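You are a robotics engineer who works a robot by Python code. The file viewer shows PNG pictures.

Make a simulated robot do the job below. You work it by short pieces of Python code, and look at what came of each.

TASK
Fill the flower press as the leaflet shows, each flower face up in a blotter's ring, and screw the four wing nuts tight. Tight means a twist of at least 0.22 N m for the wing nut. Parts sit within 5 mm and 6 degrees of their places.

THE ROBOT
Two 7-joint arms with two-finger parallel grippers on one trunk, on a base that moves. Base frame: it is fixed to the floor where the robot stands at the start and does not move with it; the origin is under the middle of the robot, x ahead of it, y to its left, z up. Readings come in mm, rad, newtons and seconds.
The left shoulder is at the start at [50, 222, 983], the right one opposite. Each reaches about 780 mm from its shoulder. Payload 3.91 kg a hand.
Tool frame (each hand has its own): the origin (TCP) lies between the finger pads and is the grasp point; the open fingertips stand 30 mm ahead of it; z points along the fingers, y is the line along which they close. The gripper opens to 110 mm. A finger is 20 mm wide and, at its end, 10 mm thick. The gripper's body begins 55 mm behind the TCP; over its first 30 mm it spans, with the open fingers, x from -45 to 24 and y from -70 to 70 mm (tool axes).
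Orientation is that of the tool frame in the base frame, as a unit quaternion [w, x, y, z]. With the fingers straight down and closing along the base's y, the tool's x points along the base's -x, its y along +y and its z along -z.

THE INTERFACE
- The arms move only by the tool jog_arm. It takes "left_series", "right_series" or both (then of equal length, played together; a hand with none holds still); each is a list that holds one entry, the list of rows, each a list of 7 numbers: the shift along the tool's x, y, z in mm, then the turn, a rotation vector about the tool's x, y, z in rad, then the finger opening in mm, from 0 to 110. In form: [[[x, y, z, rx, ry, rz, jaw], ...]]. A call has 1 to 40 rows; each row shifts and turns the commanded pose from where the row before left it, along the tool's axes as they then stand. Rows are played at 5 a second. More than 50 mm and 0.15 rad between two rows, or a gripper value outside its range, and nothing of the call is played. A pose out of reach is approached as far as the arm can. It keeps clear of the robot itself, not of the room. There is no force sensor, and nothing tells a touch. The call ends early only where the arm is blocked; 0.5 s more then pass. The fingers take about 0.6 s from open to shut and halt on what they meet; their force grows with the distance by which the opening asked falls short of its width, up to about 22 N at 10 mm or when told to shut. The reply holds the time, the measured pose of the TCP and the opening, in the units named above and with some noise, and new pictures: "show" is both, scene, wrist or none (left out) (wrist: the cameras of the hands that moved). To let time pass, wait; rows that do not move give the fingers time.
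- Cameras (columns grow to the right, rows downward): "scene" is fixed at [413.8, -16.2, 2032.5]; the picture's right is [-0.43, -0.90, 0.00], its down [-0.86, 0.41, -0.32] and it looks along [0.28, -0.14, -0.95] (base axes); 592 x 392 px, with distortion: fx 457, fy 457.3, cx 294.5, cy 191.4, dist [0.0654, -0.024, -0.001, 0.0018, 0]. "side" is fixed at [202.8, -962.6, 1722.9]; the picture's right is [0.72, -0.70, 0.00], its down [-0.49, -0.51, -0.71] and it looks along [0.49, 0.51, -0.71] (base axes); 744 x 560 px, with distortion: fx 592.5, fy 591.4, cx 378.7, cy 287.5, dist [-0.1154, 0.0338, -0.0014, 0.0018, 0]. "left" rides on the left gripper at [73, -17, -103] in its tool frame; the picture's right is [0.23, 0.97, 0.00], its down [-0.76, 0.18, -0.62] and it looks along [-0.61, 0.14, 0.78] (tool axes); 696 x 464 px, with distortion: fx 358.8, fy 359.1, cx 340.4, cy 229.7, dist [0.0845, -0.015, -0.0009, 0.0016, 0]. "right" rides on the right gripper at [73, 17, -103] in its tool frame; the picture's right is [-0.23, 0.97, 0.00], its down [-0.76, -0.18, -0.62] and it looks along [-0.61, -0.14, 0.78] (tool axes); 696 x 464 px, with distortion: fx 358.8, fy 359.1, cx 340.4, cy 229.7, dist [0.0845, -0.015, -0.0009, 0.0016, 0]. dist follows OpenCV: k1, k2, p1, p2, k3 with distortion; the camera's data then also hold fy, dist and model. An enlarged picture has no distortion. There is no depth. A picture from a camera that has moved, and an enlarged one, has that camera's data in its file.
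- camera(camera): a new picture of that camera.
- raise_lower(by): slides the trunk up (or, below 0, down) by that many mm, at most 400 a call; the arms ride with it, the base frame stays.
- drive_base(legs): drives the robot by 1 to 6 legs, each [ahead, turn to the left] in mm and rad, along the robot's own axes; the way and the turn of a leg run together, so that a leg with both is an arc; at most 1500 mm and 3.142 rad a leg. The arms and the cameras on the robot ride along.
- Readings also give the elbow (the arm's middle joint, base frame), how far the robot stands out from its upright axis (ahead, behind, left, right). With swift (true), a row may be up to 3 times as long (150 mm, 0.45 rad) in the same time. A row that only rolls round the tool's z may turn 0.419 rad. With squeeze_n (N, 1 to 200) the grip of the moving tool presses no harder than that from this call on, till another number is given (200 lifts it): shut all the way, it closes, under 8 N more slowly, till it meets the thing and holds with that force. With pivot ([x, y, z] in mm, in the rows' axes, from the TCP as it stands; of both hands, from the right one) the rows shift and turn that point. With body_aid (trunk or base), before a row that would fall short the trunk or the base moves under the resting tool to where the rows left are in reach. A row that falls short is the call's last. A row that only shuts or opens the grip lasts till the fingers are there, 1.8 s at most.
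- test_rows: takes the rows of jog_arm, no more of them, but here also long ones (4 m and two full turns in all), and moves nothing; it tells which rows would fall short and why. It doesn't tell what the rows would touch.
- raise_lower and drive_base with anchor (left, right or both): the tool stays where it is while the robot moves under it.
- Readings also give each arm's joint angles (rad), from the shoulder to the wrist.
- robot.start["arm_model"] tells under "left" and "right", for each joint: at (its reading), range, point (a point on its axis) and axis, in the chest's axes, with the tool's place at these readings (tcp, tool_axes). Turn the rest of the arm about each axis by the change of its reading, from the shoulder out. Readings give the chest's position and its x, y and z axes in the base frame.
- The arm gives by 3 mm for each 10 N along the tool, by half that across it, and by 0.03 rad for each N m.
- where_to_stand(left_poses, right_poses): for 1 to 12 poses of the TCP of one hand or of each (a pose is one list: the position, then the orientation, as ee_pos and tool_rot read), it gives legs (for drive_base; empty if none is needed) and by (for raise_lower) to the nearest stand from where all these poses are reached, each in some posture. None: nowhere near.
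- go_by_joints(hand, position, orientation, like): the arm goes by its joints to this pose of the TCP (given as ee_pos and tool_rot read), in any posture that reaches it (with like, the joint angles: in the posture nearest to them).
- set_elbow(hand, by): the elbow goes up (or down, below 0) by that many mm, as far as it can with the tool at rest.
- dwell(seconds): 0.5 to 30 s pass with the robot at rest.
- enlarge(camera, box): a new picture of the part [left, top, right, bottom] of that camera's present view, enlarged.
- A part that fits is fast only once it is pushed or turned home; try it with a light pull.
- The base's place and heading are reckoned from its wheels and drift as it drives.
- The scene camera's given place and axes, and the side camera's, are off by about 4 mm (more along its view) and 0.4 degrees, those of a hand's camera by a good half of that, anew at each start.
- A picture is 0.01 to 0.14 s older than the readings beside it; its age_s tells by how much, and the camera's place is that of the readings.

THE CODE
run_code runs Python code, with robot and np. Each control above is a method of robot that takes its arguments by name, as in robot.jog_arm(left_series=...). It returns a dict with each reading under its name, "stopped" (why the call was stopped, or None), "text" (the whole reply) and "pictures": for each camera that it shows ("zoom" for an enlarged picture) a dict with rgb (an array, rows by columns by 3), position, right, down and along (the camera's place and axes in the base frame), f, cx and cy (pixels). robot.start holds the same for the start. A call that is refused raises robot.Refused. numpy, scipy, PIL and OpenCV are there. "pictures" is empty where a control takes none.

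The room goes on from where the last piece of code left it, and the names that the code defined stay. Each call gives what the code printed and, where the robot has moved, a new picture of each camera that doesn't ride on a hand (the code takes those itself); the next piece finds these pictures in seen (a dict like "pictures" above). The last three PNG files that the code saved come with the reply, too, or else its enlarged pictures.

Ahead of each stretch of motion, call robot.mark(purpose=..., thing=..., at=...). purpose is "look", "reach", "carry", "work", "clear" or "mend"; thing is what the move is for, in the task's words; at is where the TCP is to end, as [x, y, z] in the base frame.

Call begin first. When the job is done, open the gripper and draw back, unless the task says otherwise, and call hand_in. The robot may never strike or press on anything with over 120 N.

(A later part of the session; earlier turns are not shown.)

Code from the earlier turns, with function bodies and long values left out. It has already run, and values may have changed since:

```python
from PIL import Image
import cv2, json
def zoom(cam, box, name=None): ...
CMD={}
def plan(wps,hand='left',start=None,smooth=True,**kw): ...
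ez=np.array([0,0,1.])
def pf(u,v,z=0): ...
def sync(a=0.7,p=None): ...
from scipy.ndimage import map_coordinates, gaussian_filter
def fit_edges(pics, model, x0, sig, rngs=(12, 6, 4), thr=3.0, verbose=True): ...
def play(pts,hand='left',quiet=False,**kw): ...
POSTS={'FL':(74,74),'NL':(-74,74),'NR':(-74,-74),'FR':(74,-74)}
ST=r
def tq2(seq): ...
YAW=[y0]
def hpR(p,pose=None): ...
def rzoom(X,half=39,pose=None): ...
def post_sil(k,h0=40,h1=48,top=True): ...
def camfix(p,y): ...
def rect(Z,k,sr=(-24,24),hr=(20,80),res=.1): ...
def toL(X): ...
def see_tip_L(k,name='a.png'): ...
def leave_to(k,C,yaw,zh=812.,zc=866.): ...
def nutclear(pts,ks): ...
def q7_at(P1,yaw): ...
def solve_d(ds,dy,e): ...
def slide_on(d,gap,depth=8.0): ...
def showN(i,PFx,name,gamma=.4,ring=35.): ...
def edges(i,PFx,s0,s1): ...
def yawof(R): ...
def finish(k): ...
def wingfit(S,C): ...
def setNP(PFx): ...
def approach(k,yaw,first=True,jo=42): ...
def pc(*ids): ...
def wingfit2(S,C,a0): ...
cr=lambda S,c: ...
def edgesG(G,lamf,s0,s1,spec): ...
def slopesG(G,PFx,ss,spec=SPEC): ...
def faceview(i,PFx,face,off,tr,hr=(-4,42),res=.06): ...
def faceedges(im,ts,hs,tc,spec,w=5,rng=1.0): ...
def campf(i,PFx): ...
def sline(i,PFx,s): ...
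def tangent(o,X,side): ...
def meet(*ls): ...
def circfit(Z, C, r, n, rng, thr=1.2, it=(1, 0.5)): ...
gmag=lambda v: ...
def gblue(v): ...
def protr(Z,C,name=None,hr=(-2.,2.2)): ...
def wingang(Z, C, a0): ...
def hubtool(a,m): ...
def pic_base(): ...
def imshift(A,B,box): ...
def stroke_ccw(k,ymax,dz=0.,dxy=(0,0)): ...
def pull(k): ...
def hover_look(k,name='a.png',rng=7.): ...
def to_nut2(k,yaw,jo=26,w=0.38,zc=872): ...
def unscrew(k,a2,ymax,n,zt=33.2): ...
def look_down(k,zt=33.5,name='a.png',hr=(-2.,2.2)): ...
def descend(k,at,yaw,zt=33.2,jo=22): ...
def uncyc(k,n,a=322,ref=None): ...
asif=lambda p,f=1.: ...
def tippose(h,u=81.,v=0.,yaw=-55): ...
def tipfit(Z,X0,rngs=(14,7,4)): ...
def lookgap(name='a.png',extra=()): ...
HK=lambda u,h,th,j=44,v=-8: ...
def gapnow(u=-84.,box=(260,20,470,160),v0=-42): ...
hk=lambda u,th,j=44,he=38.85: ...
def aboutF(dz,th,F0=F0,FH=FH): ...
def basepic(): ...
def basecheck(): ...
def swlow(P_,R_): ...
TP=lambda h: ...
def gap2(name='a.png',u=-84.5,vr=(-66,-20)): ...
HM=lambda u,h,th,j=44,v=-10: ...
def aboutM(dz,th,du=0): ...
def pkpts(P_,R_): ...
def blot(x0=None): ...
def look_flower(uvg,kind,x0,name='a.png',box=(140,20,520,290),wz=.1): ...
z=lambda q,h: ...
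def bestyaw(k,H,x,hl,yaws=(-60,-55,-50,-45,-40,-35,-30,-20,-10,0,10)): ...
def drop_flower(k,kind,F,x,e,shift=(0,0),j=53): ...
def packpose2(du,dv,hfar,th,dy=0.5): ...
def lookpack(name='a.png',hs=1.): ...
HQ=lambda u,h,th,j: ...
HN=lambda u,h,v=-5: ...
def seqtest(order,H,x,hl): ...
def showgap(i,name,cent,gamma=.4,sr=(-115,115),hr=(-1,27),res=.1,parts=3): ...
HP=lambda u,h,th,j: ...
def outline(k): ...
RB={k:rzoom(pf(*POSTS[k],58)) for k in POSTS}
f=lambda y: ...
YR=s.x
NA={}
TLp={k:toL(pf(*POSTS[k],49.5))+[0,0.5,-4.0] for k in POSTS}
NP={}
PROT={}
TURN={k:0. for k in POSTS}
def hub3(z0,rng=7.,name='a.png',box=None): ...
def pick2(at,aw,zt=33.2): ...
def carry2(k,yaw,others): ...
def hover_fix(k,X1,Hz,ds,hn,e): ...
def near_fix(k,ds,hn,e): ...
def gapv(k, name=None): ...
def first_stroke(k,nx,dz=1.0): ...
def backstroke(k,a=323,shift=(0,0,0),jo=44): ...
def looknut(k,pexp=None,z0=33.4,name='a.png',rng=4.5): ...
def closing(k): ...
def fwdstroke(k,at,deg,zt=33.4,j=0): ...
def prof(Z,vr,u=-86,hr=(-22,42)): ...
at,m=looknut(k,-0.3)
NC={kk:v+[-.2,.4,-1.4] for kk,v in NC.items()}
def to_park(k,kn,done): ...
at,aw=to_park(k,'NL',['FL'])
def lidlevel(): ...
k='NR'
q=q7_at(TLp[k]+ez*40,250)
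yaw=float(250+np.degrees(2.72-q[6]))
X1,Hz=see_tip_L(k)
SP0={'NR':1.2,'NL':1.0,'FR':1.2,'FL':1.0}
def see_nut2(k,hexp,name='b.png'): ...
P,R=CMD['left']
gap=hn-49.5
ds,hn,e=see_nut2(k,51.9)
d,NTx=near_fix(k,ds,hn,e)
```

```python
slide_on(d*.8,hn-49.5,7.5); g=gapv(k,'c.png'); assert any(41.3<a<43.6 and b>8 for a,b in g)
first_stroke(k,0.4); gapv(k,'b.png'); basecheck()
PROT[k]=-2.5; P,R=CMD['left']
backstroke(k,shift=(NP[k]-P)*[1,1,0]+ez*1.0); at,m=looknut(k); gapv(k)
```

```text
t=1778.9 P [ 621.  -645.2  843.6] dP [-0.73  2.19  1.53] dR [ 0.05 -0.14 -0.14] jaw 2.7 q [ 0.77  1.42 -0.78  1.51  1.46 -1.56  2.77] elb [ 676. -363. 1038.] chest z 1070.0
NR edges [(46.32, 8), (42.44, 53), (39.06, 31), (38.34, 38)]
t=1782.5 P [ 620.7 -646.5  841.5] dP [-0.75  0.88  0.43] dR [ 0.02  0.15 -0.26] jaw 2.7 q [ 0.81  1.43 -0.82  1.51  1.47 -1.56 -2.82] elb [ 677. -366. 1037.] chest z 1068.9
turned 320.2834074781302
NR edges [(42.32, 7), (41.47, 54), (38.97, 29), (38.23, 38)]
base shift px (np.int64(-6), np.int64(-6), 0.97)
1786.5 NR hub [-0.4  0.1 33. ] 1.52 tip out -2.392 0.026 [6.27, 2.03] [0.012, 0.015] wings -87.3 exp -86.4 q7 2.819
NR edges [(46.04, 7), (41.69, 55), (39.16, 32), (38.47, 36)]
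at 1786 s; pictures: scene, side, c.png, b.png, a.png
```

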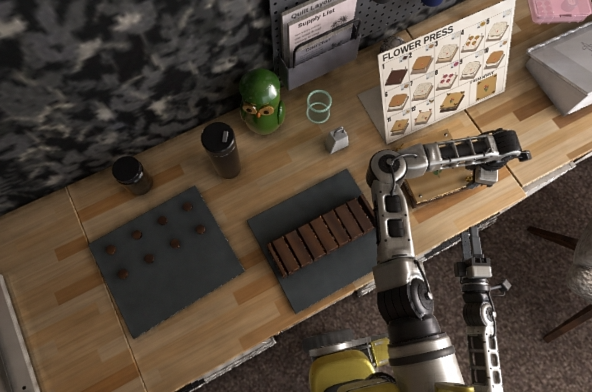

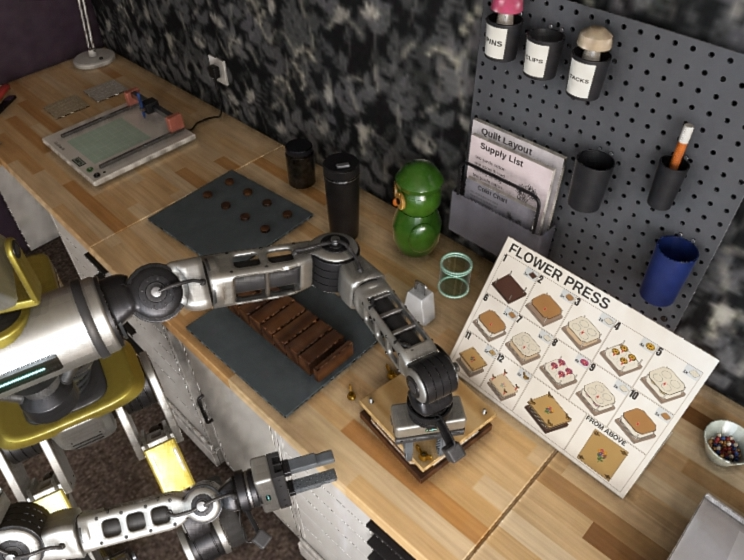

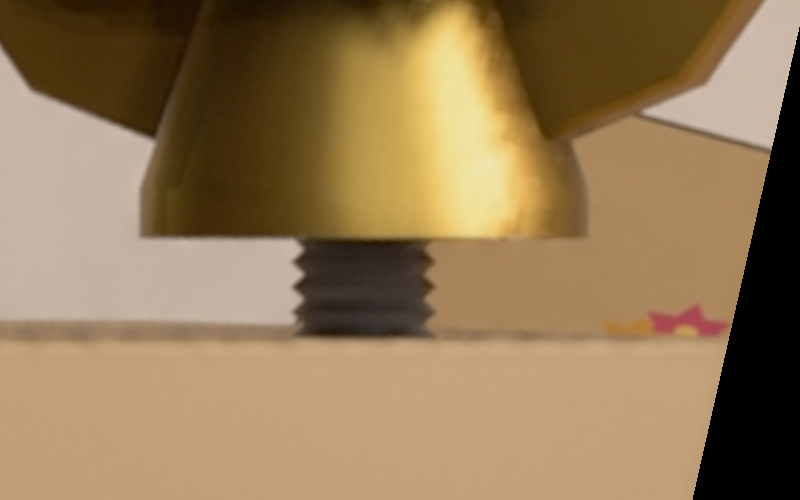

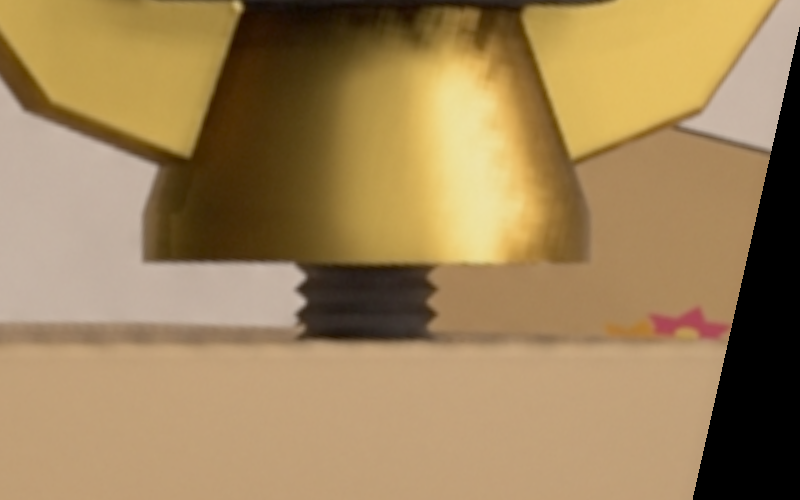

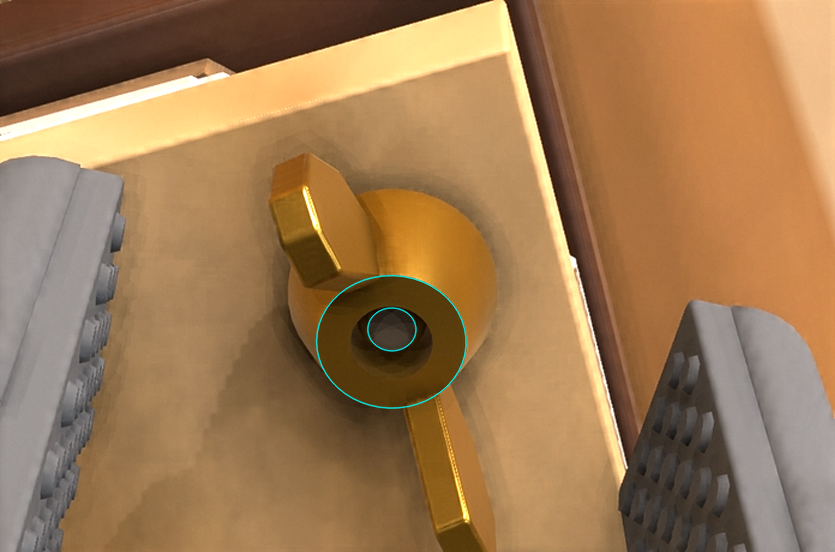

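```python
def rundown(k,at,m,target):
    PROT[k]=m['h']; hist=[m['h']-TURN[k]/360]
    while True:
        need=(target-PROT[k])*360-closing(k); full=float(min(323,np.degrees(ST['left_joint angles'][6]+2.84)))
        if need<=full+20:
            fwdstroke(k,at,float(min(need,full))); assert ST['left_opening']<4.5; return hist
        res=fwdstroke(k,at,full); assert ST['left_opening']<4.5
        rest=(target-PROT[k])*360; a=323 if rest>190 else 144
        P,R=CMD['left']; backstroke(k,a,shift=ez*0.5); at,m=looknut(k,PROT[k]); assert abs(m['h']-PROT[k])<.25; PROT[k]=m['h']; hist.append(m['h']-TURN[k]/360); gapv(k)
PH0={}
PH0[k]=rundown(k,at,m,0.42); print(PH0); gapv(k,'b.png'); print(lidlevel()); basecheck()
```

```text
1790.5 NR turned 36 + 323 tip out -1.39 opening 2.6 dP [-1.4  1.7  0.5] q7 -2.819
1794.9 NR hub [-0.4 -0.1 31.9] 1.67 tip out -1.388 0.011 [6.32, 2.07] [0.013, 0.01] wings -86.7 exp -86.4 q7 2.812
NR edges [(41.43, 5), (40.73, 44), (39.16, 30), (38.47, 33)]
   1799.2 NR turned 37 + 323 tip out -0.39 opening 2.5 dP [-1.6  0.2 -2.1] q7 -2.822
1803.2 NR hub [ 0.5 -0.4 33.4] 1.73 tip out -0.385 0.015 [6.25, 2.06] [0.01, 0.014] wings -86.7 exp -86.4 q7 2.817
NR edges [(40.57, 7), (39.89, 43), (39.3, 31), (38.67, 38)]
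   1806.6 NR turned 37 + 253 tip out 0.42 opening 2.7 dP [-3.9  0.1 -1.4] q7 -1.593
{'NR': [-3.281676131883695, -3.275419509393885, -3.2716433264961893]}
NR edges [(42.49, 4), (40.24, 9), (39.62, 8), (38.37, 50)]
{'NL': (26.44, [0.77, -0.24]), 'NR': (25.04, [0.37, 1.12])}
base shift px (np.int64(-8), np.int64(-1), 0.98)
at 1807 s; pictures: scene, side, a.png, b.png
```

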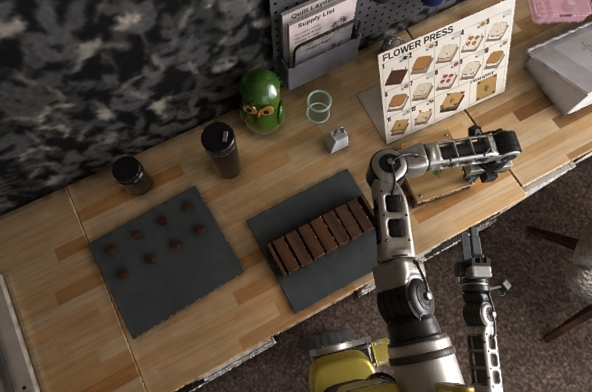

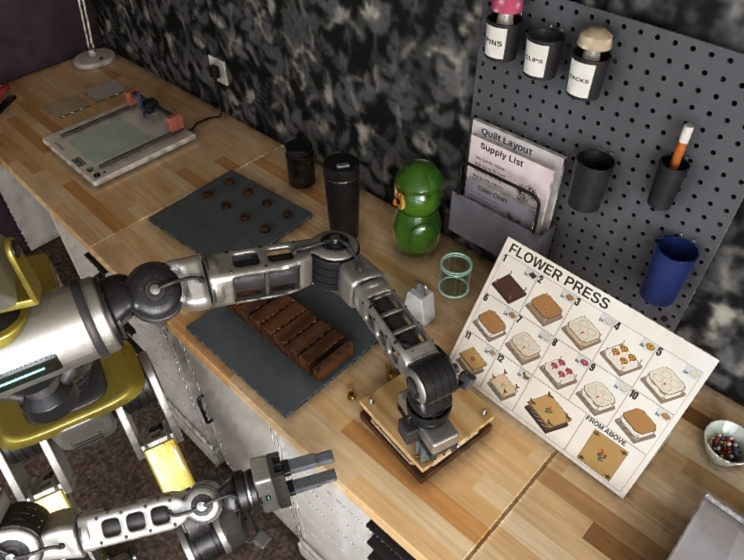

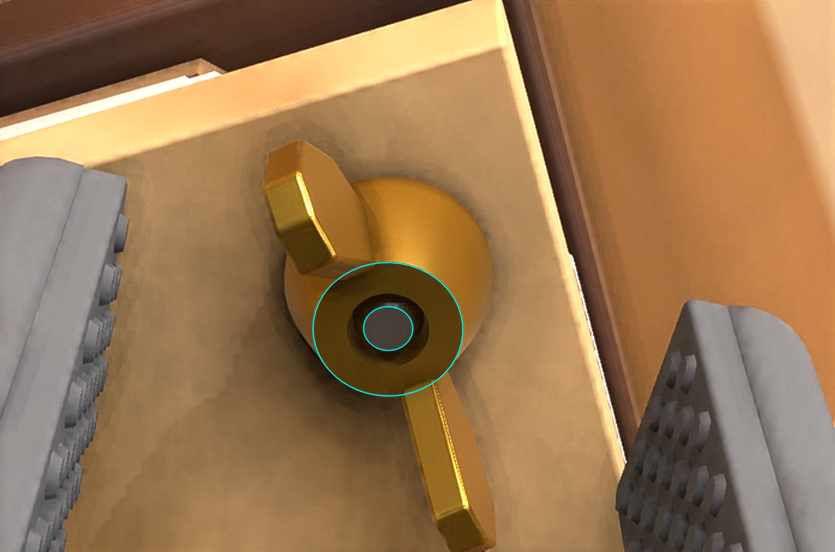

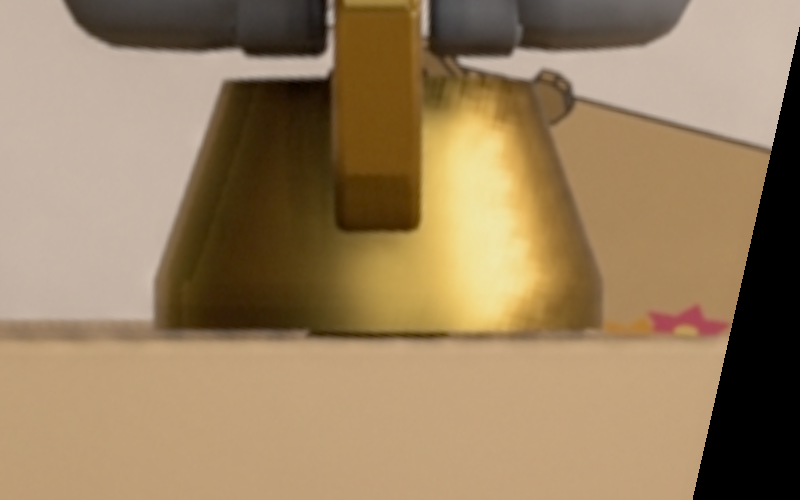

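```python
NC={kk:v+([-.5,0,-.3] if kk in('NR','FR') else 0) for kk,v in NC.items()}
at,aw=to_park(k,'NR',['FL','NR'])
NT=pick2(at,aw)
k='NL'; TLp[k]=toL(pf(*POSTS[k],49.5))+[-.3,.8,-3.5]
q=q7_at(TLp[k]+ez*40,225); yaw=float(225+np.degrees(2.72-q[6])); print(q.round(2),yaw)
carry2(k,yaw,['FL','NR'])
X1,Hz=see_tip_L(k); ds,hn,e=see_nut2(k,72)
```

```text
17 every row is in reach 10.3
t=1810.7 P [ 641.2 -431.7  809.5] dP [-1.81  1.44 -2.5 ] dR [ 0.16 -0.04  0.04] jaw 15.5 q [ 0.59  2.18 -1.32  2.17  1.71 -0.79  2.82] elb [ 665. -226. 1201.] chest z 1068.8
sync [-1.33  1.26 -2.02] [ 0.16 -0.    0.04]
hub in tool [ 1.82 -1.28 63.23] q 1.63 1.0 rim 6.25 0.012 at [ 642.4 -434.5  747.5]
wings 239.0
hub in tool [ 0.77  0.39 33.7 ] q 1.64 1.0 rim 6.23 0.01 at [ 641.6 -434.9  747.1]
opening 2.6 nut in tool about [ 0.  -0.1 33.2]
[ 0.6   2.05 -1.07  2.03  1.78 -1.05  2.61] 231.3377868957341
7 every row is in reach clear of other nuts 99 of the lid 29.4
t=1814.6 P [ 636.8 -497.   872. ] dP [ 1.88  1.75 -0.37] dR [-0.41  0.31 -0.  ] jaw 2.6 q [ 0.59  2.11 -1.    2.04  1.85 -1.08  2.68] elb [ 674. -241. 1190.] chest z 1067.8
sync [ 1.55  0.91 -0.26] [-0.36  0.22 -0.02]
tip [ 633.56 -499.38  805.77] in tool [ 1.93  1.02 66.48]
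NL post [ 0.98 -0.01  0.01] off post sideways 1.06 base above tip 17.22
at 1815 s; pictures: scene, side, c.png, a.png, b.png
```

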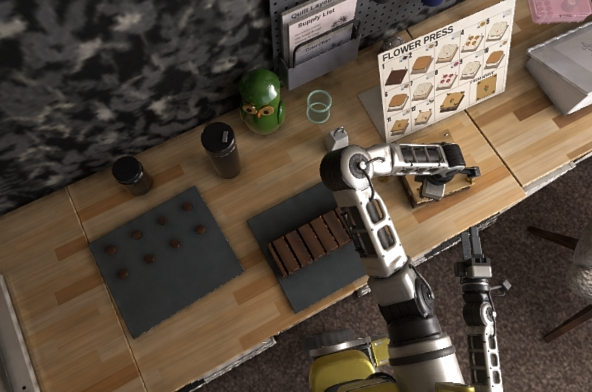

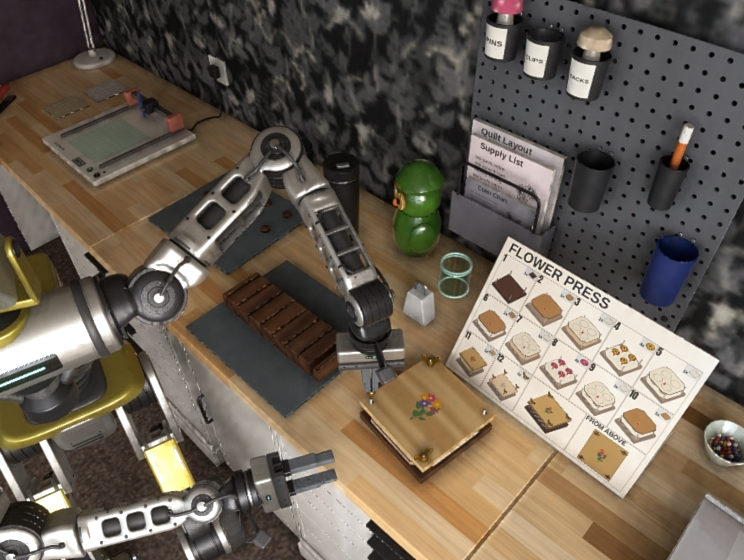

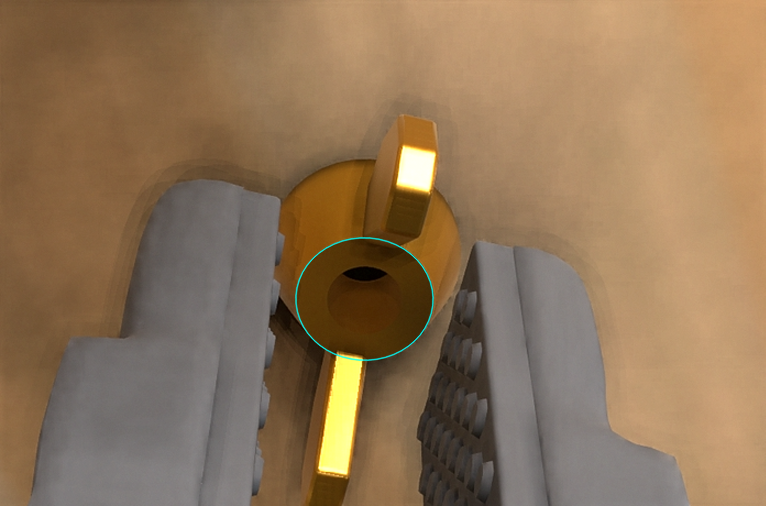

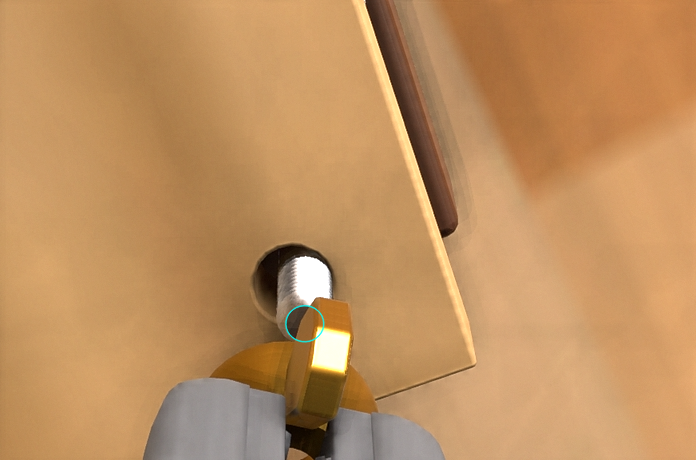

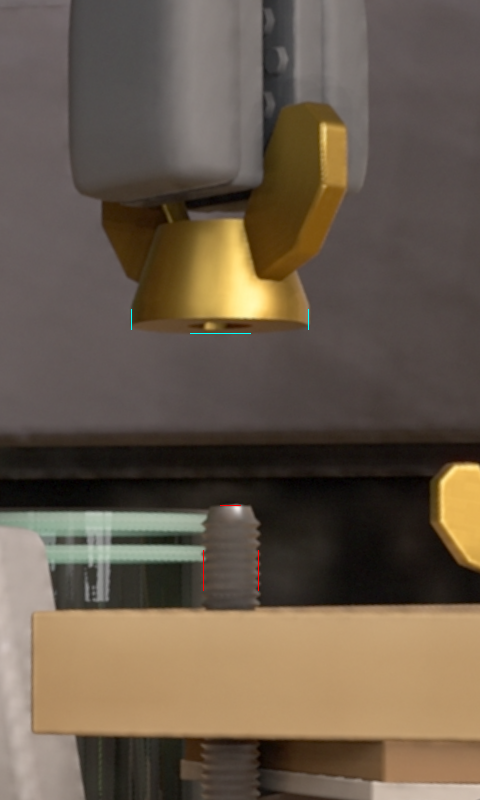

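```python
hn=67.4
d,NTx=hover_fix(k,X1,Hz,ds,hn,e)
P,R=CMD['left']; t=R.T@(TLp[k]-P); d2=R@[t[0]-NT[0],t[1]+.1,0]; print(d,d2); assert np.linalg.norm(d)<4.5 and np.linalg.norm(d-d2)<3.5
gap=hn-49.5
play(plan([(P+d*.9-ez*gap*.45,R,0),(P+d-ez*(gap-2.6),R,0)],v=9,acc=4))
ds,hn,e=see_nut2(k,52); d,NTx=near_fix(k,ds,hn,e)
```

```text
tip in tool [ 4.03  0.54 61.51] move [-2.07 -1.57  0.  ] nut x in tool 1.51 edge offset [-0.66 -0.26  0.  ]
[-2.07 -1.57  0.  ] [-3.01 -2.75  0.01]
t=1815.7 P [ 632.6 -501.1  856.4] dP [-1.03 -1.24 -0.54] dR [-0.23  0.21  0.01] jaw 2.6 q [ 0.57  2.08 -1.02  2.04  1.82 -1.05  2.71] elb [ 674. -248. 1184.] chest z 1067.7
NL post [ 0.89 -0.15 -0.01] off post sideways -1.04 base above tip 3.37
tip in tool [ 0.72  0.22 46.97] move [0.55 1.2  0.  ] nut x in tool 1.99
at 1816 s; pictures: scene, side, b.png, a.png
```

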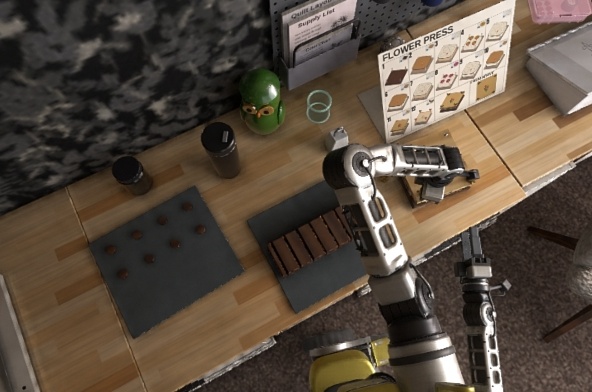

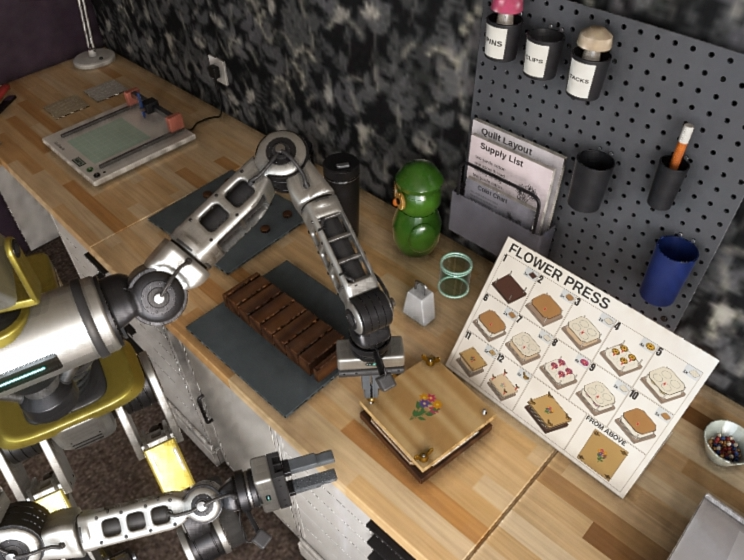

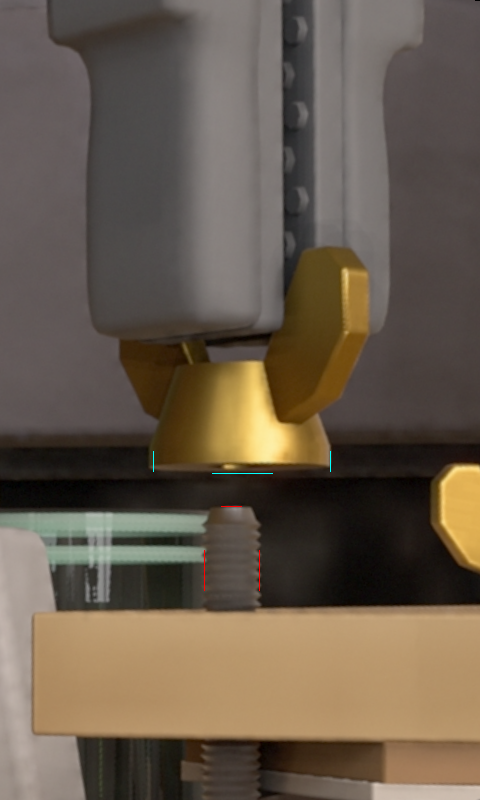

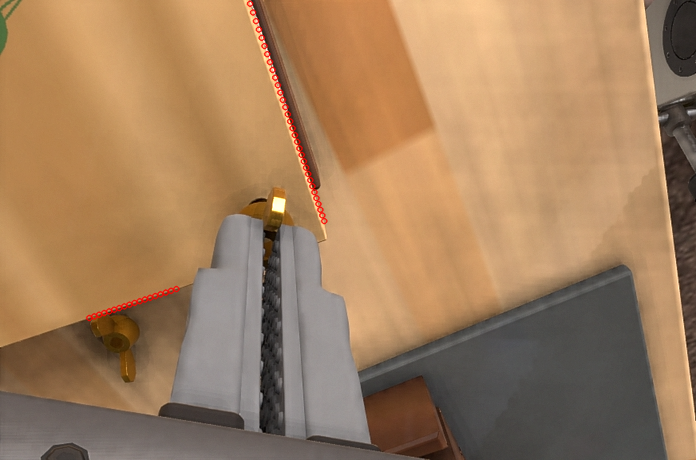

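```python
d=np.array([0.15,1.0,0]); slide_on(d,3.9,7.5); g=gapv(k,'c.png'); assert any(41.3<a<43.6 and b>8 for a,b in g)
first_stroke(k,0.9); gapv(k,'b.png'); basecheck()
PROT[k]=-2.5; P,R=CMD['left']
backstroke(k,shift=(NP[k]-P)*[1,1,0]+ez*0.8); at,m=looknut(k); gapv(k)
```

```text
t=1817.2 P [ 633.  -499.1  846.6] dP [-0.78 -0.24  1.06] dR [-0.23  0.21 -0.14] jaw 2.6 q [ 0.56  2.07 -1.03  2.04  1.8  -1.02  2.72] elb [ 678. -251. 1181.] chest z 1067.8
NL edges [(46.69, 4), (42.72, 22), (38.98, 27), (38.52, 34)]
t=1820.8 P [ 633.7 -498.8  844.9] dP [ 0.57 -0.06  0.36] dR [ 0.03 -0.44 -0.35] jaw 2.6 q [ 0.84  2.   -1.2   2.05  1.69 -1.17 -2.78] elb [ 687. -236. 1144.] chest z 1068.0
turned 317.24673116393683
NL edges [(46.09, 3), (42.22, 24), (39.32, 30), (38.87, 33)]
base shift px (np.int64(-11), np.int64(-3), 0.97)
1824.9 NL hub [-0.  -0.5 34.3] 1.56 tip out -2.802 0.017 [6.21, 2.0] [0.01, 0.018] wings -87.2 exp -85.9 q7 2.827
NL edges [(46.1, 3), (42.23, 23), (39.32, 33), (38.9, 30)]
at 1825 s; pictures: scene, side, c.png, b.png, a.png
```

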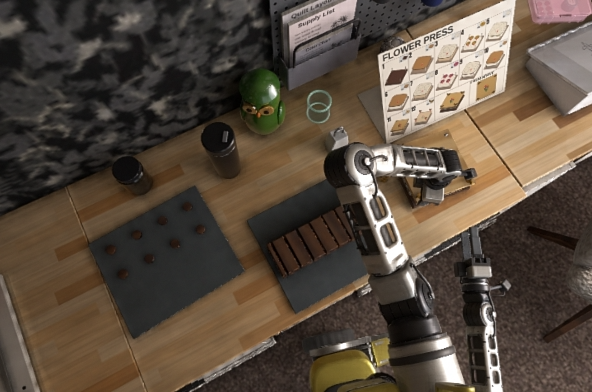

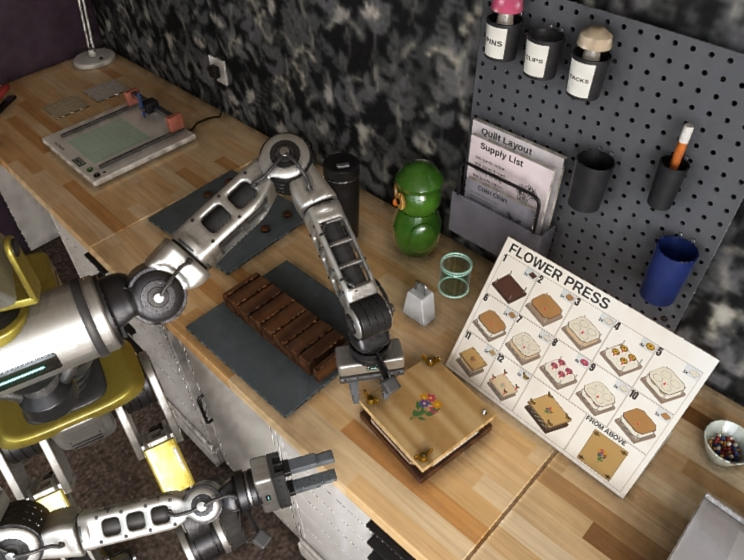

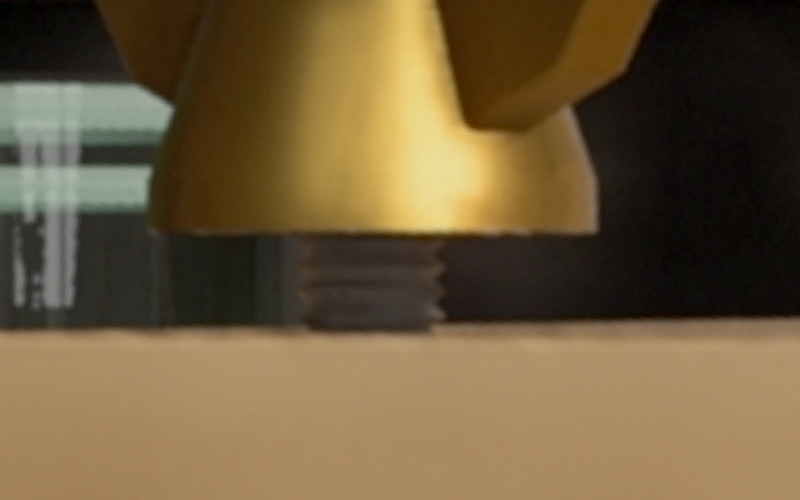

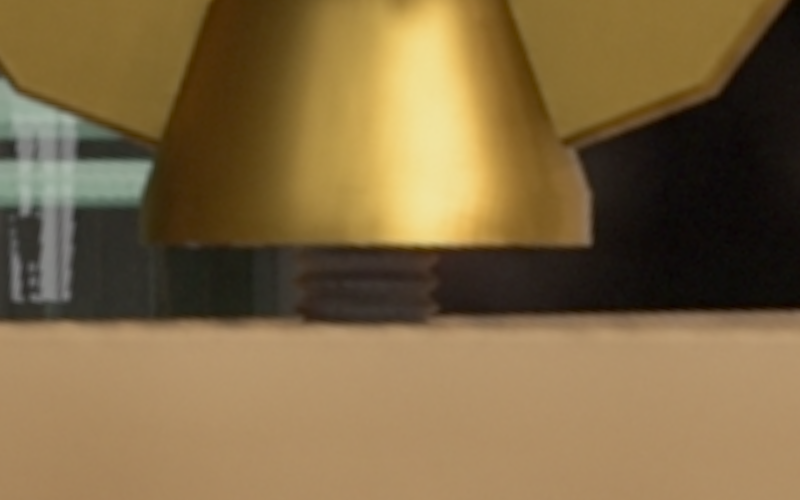

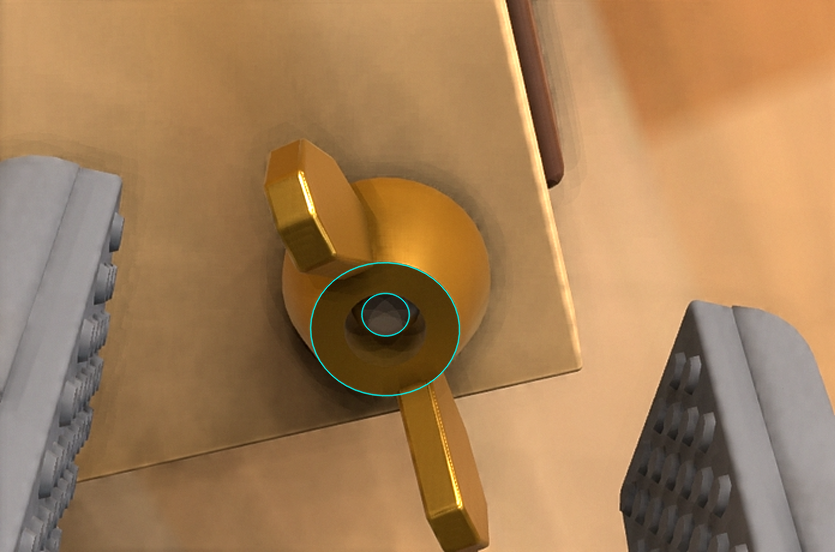

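```python
PH0[k]=rundown(k,at,m,0.52); print(PH0); gapv(k,'b.png'); basecheck()
```

```text
1829.0 NL turned 36 + 323 tip out -1.81 opening 2.3 dP [ 0.3 -0.9 -0.4] q7 -2.789
1833.0 NL hub [-1.3  0.3 32.3] 1.63 tip out -1.909 0.011 [6.3, 2.05] [0.013, 0.012] wings -86.8 exp -85.9 q7 2.829
NL edges [(44.99, 3), (41.02, 21), (39.11, 27), (38.68, 35)]
   1837.2 NL turned 36 + 323 tip out -0.91 opening 2.6 dP [-0.4 -0.5 -3. ] q7 -2.793
1841.2 NL hub [-0.9 -0.1 33. ] 1.83 tip out -0.883 0.017 [6.27, 2.06] [0.011, 0.016] wings -86.5 exp -85.9 q7 2.827
NL edges [(43.13, 3), (40.02, 21), (39.12, 29), (38.67, 44)]
   1845.2 NL turned 36 + 323 tip out 0.12 opening 2.6 dP [-0.5 -0.3 -2.6] q7 -2.779
1847.7 NL hub [ 0.8  0.4 33.4] 1.19 tip out 0.242 0.004 [6.25, 2.09] [0.018, 0.005] wings -86.3 exp -85.9 q7 -0.274
NL edges [(42.93, 3), (42.24, 3), (40.4, 3), (38.79, 42)]
   1849.3 NL turned 36 + 64 tip out 0.52 opening 2.6 dP [-0.8  1.  -3.2] q7 -1.405
{'NR': [-3.281676131883695, -3.275419509393885, -3.2716433264961893], 'NL': [-3.6832409198998244, -3.7866717299987496, -3.7582729335867326, -3.631730575356986]}
NL edges [(42.63, 3), (40.87, 2), (40.25, 3), (38.7, 44)]
base shift px (np.int64(-14), np.int64(-4), 0.97)
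at 1849 s; pictures: scene, side, a.png, b.png
```

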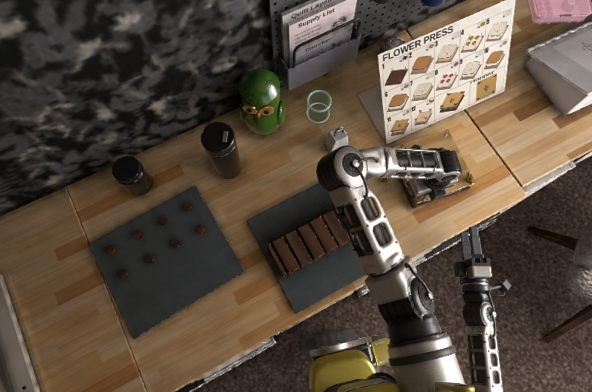

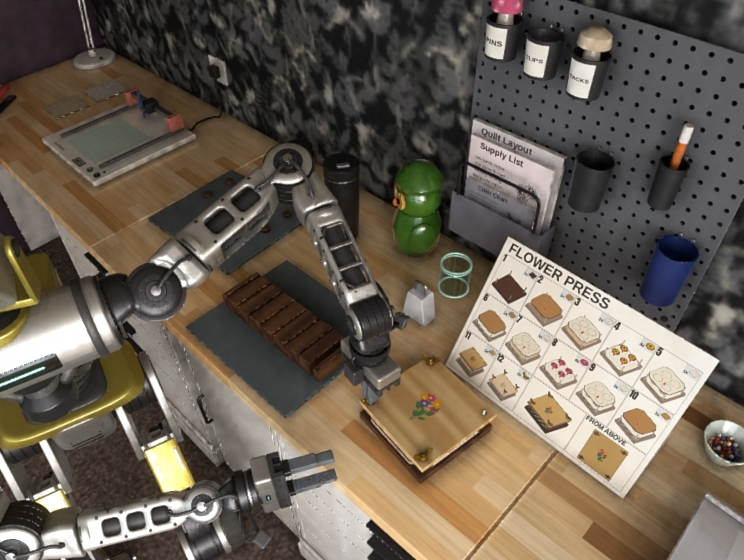

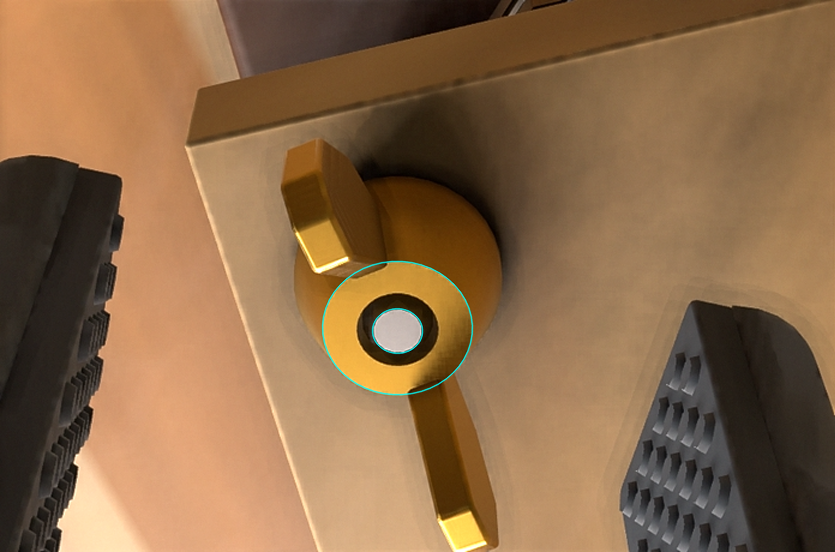

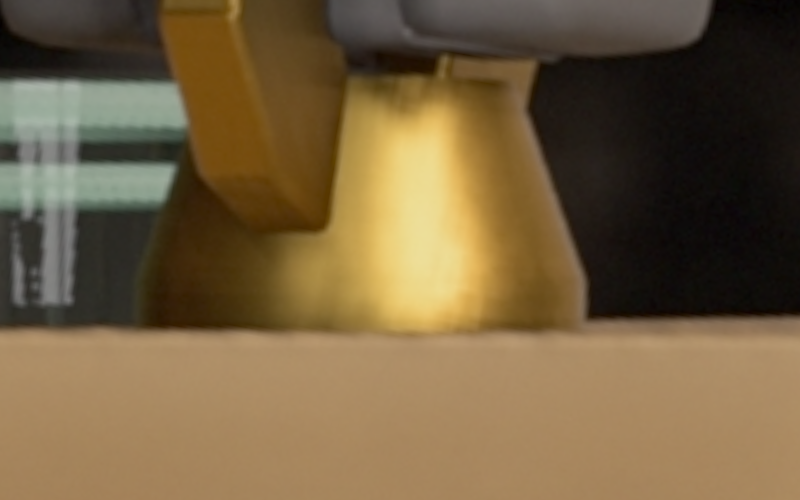

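```python
PROT['NL']-=0.125; PROT['FL']=0.20
at,aw=to_park(k,'FR',['FL','NR','NL'])
NT=pick2(at,aw)
k='FR'; TLp[k]=toL(pf(*POSTS[k],49.5))+[-.5,1.0,-5.0]
q=q7_at(TLp[k]+ez*40,255); yaw=float(255+np.degrees(2.72-q[6])); print(q.round(2),yaw)
carry2(k,yaw,['FL','NR','NL'])
X1,Hz=see_tip_L(k); ds,hn,e=see_nut2(k,71.5)
```

```text
17 every row is in reach 7.7
t=1853.5 P [ 737.1 -450.6  808.9] dP [ 1.18 -0.16 -3.1 ] dR [ 0.16 -0.01  0.12] jaw 16.0 q [ 0.29  2.15 -1.24  1.8   2.17 -0.7   2.67] elb [ 660. -269. 1210.] chest z 1068.0
sync [ 0.85 -0.66 -3.65] [ 0.09 -0.07  0.11]
hub in tool [-0.44  1.79 61.31] q 1.63 1.0 rim 6.29 0.012 at [ 734.8 -450.   748.5]
wings 262.9
hub in tool [ 0.2  -1.31 34.45] q 1.7 1.0 rim 6.19 0.015 at [ 736.  -450.4  747.3]
opening 2.6 nut in tool about [ 0.  -0.1 33.2]
[-0.96  1.92  0.34  0.86  2.17 -1.25  2.5 ] 267.4258038553476
11 every row is in reach clear of other nuts 15.3 of the lid 20.8
t=1858.2 P [ 766.6 -659.4  871.9] dP [-2.2  -0.13  1.03] dR [ 0.    0.   -0.34] jaw 2.6 q [-0.8   1.99  0.12  0.88  2.29 -1.26  2.69] elb [ 644. -413. 1139.] chest z 1065.9
sync [-2.42 -0.47  1.13] [-0.01 -0.01 -0.23]
tip [ 768.14 -659.65  804.27] in tool [ 0.11 -0.55 67.17]
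FR post [ 0.75 -0.37 -0.12] off post sideways 1.04 base above tip 21.85
at 1858 s; pictures: scene, side, c.png, a.png, b.png
```

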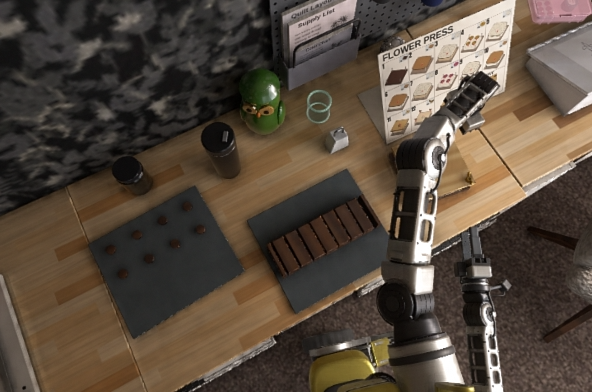

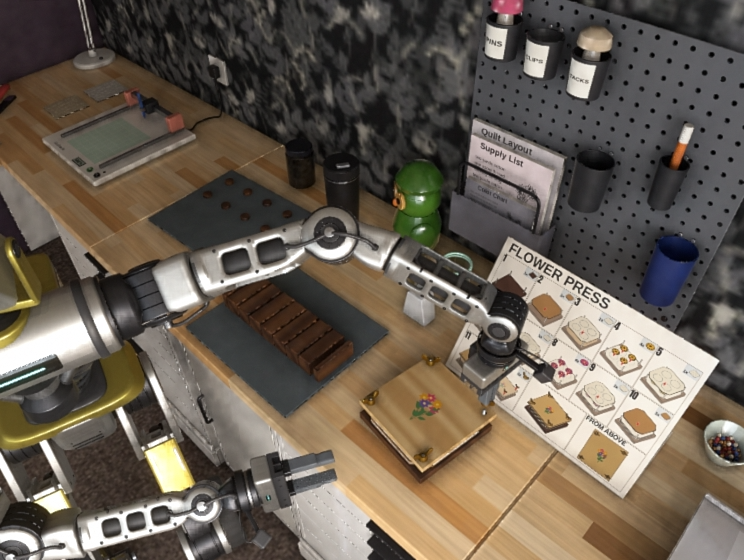

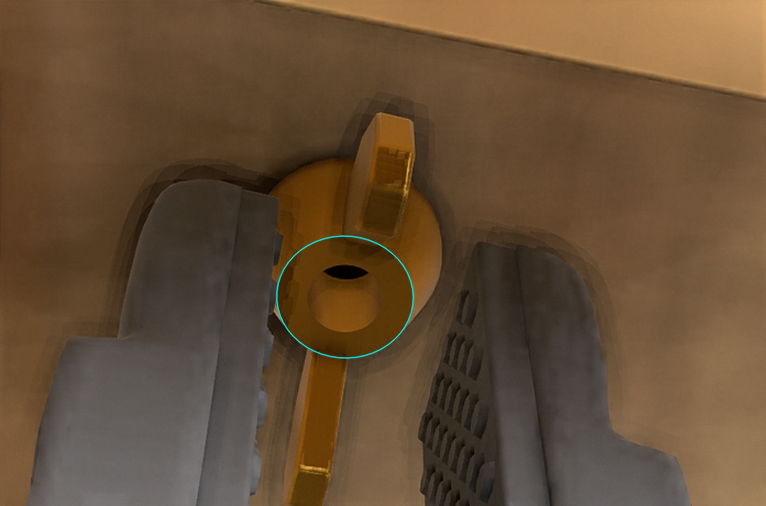

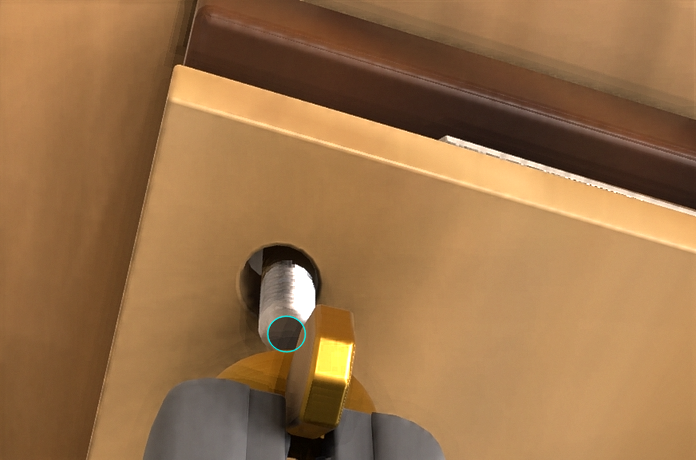

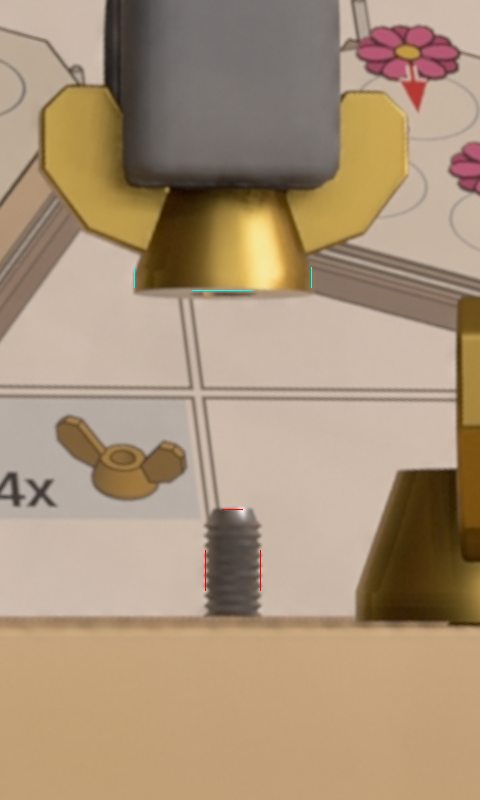

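```python
print([j['range'] for j in robot.start['arm_model']['left']['joints']] if 'joints' in robot.start['arm_model']['left'] else robot.start['arm_model']['left'])
d,NTx=hover_fix(k,X1,Hz,ds,hn,e); assert np.linalg.norm(d)<3.5
P,R=CMD['left']; gap=hn-49.5
play(plan([(P+d*.9-ez*gap*.45,R,0),(P+d-ez*(gap-2.4),R,0)],v=9,acc=4))
ds,hn,e=see_nut2(k,52); d,NTx=near_fix(k,ds,hn,e)
```

```text
{'at': [1.88688, 0.281, -1.28543, 1.35717, -1.33204, 1.98758, -1.97048], 'range': [[-1.15192, 2.96706], [-0.40143, 2.56563], [-2.56563, 2.56563], [0.03491, 2.51327], [-2.86234, 2.86234], [-2.00713, 2.00713], [-3.00197, 3.00197]], 'point': [[50.0, 157.8, 0.0], [50.0, 222.2, 0.0], [131.5, 247.0, 26.7], [325.1, 286.3, 95.9], [375.0, 218.0, 137.6], [444.5, 53.1, 217.1], [444.6, 53.1, 162.1]], 'axis': [[0.0, -1.0, 0.0], [-0.3109, 0.0, 0.9504], [-0.9132, -0.2773, -0.2987], [0.3725, -0.2705, -0.8877], [-0.3552, 0.8421, -0.4057], [0.9211, 0.3893, 0.0016], [-0.0018, 0.0003, 1.0]], 'slides': [False, False, False, False, False, False, False], 'tcp': [444.9, 53.1, 27.1], 'tool_axes': [[-1.0, -0.0002, -0.0018], [-0.0002, 1.0, -0.0003], [0.0018, -0.0003, -1.0]]}
tip in tool [ 0.85 -0.7  65.45] move [ 0.55 -1.19  0.  ] nut x in tool -0.31 edge offset [-1.42 -0.51  0.  ]
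t=1859.3 P [ 767.3 -661.5  851.1] dP [-0.84 -0.81 -0.89] dR [ 0.    0.   -0.23] jaw 2.6 q [-0.89  1.99  0.16  0.86  2.31 -1.22  2.68] elb [ 643. -411. 1127.] chest z 1066.0
FR post [ 0.68 -0.41 -0.12] off post sideways 2.4 base above tip 1.11
tip in tool [-0.78 -0.45 44.71] move [ 0.24 -2.51  0.  ] nut x in tool -3.27
at 1859 s; pictures: scene, side, b.png, a.png
```

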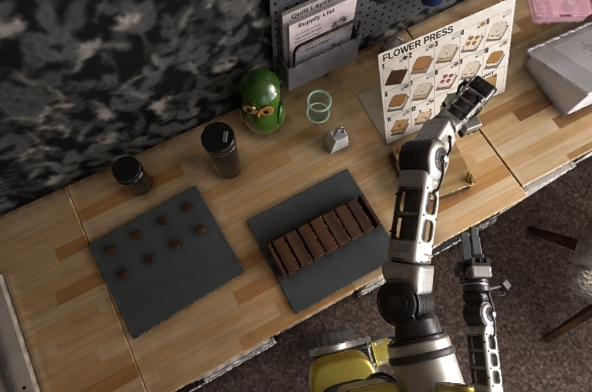

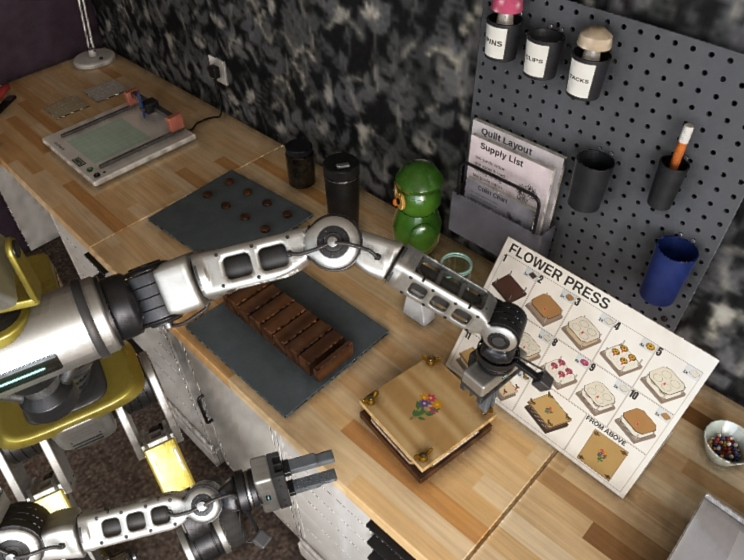

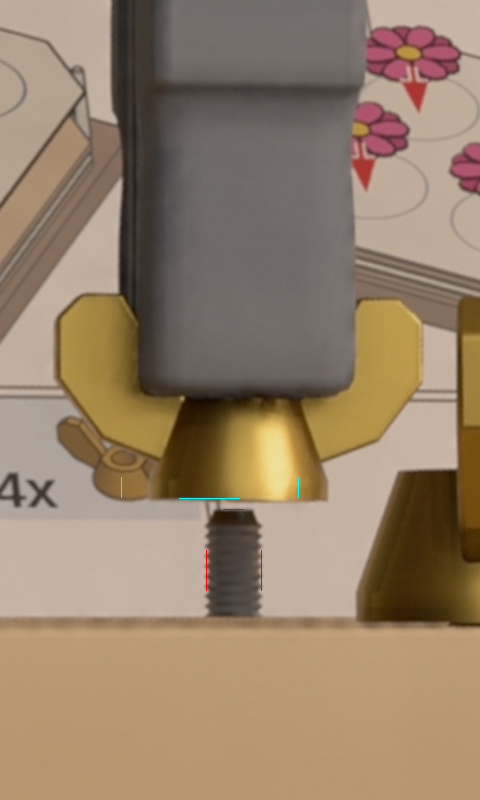

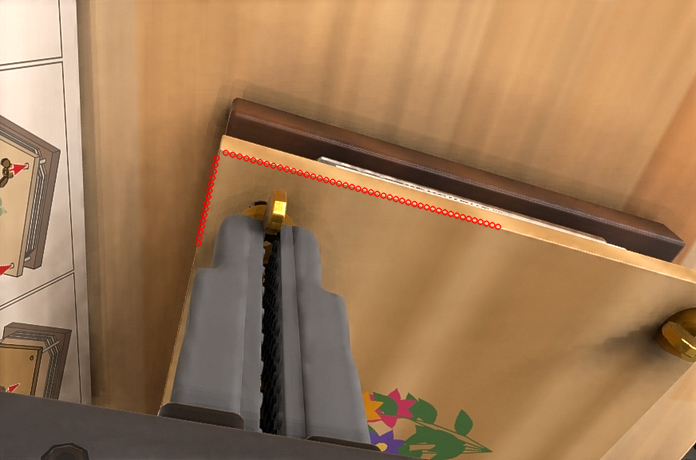

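```python
d=solve_d(-0.5,-0.35,e); print(d)
P,R=CMD['left']; T=1.0+7.4
play([(P+d,R,0)]+[(P+d-ez*z_,R,0) for z_ in(1.2,3.2,5.4,7.3,T)]); g=gapv(k,'c.png'); assert any(41.0<a<43.6 and b>8 for a,b in g)
first_stroke(k,-0.2); gapv(k,'b.png'); basecheck()
PROT[k]=-2.5; P,R=CMD['left']
backstroke(k,shift=(NP[k]-P)*[1,1,0]+ez*0.6); at,m=looknut(k); gapv(k); print(ST['left_joint angles'],ST['left_elbow'])
```

```text
[0.37 0.43 0.  ]
t=1860.7 P [ 767.8 -659.8  842.9] dP [-0.71  0.46 -0.69] dR [ 0.09  0.08 -0.23] jaw 2.6 q [-0.93  1.98  0.18  0.85  2.33 -1.2   2.67] elb [ 642. -421. 1123.] chest z 1065.9
FR edges [(43.07, 8), (41.84, 49), (38.42, 47), (37.3, 24)]
t=1864.4 P [ 767.2 -659.8  840.8] dP [-1.48  0.48 -1.79] dR [-0.05  0.16 -0.3 ] jaw 2.6 q [-1.02  1.9   0.47  0.85  2.1  -1.28 -2.77] elb [ 651. -405. 1104.] chest z 1066.1
turned 314.55382952682197
FR edges [(40.91, 8), (40.36, 61), (37.81, 53), (36.45, 28)]
base shift px (np.int64(-7), np.int64(-3), 0.98)
1868.6 FR hub [-0.9  1.  32.8] 1.68 tip out -1.824 0.01 [6.28, 2.06] [0.01, 0.012] wings -48.0 exp -47.1 q7 2.752
FR edges [(41.46, 9), (40.83, 58), (38.26, 55), (37.06, 28)]
[-0.942, 2.056, 0.01, 0.836, 2.522, -1.148, 2.752] [633.0, -429.7, 1135.0]
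at 1869 s; pictures: scene, side, c.png, b.png, a.png
```

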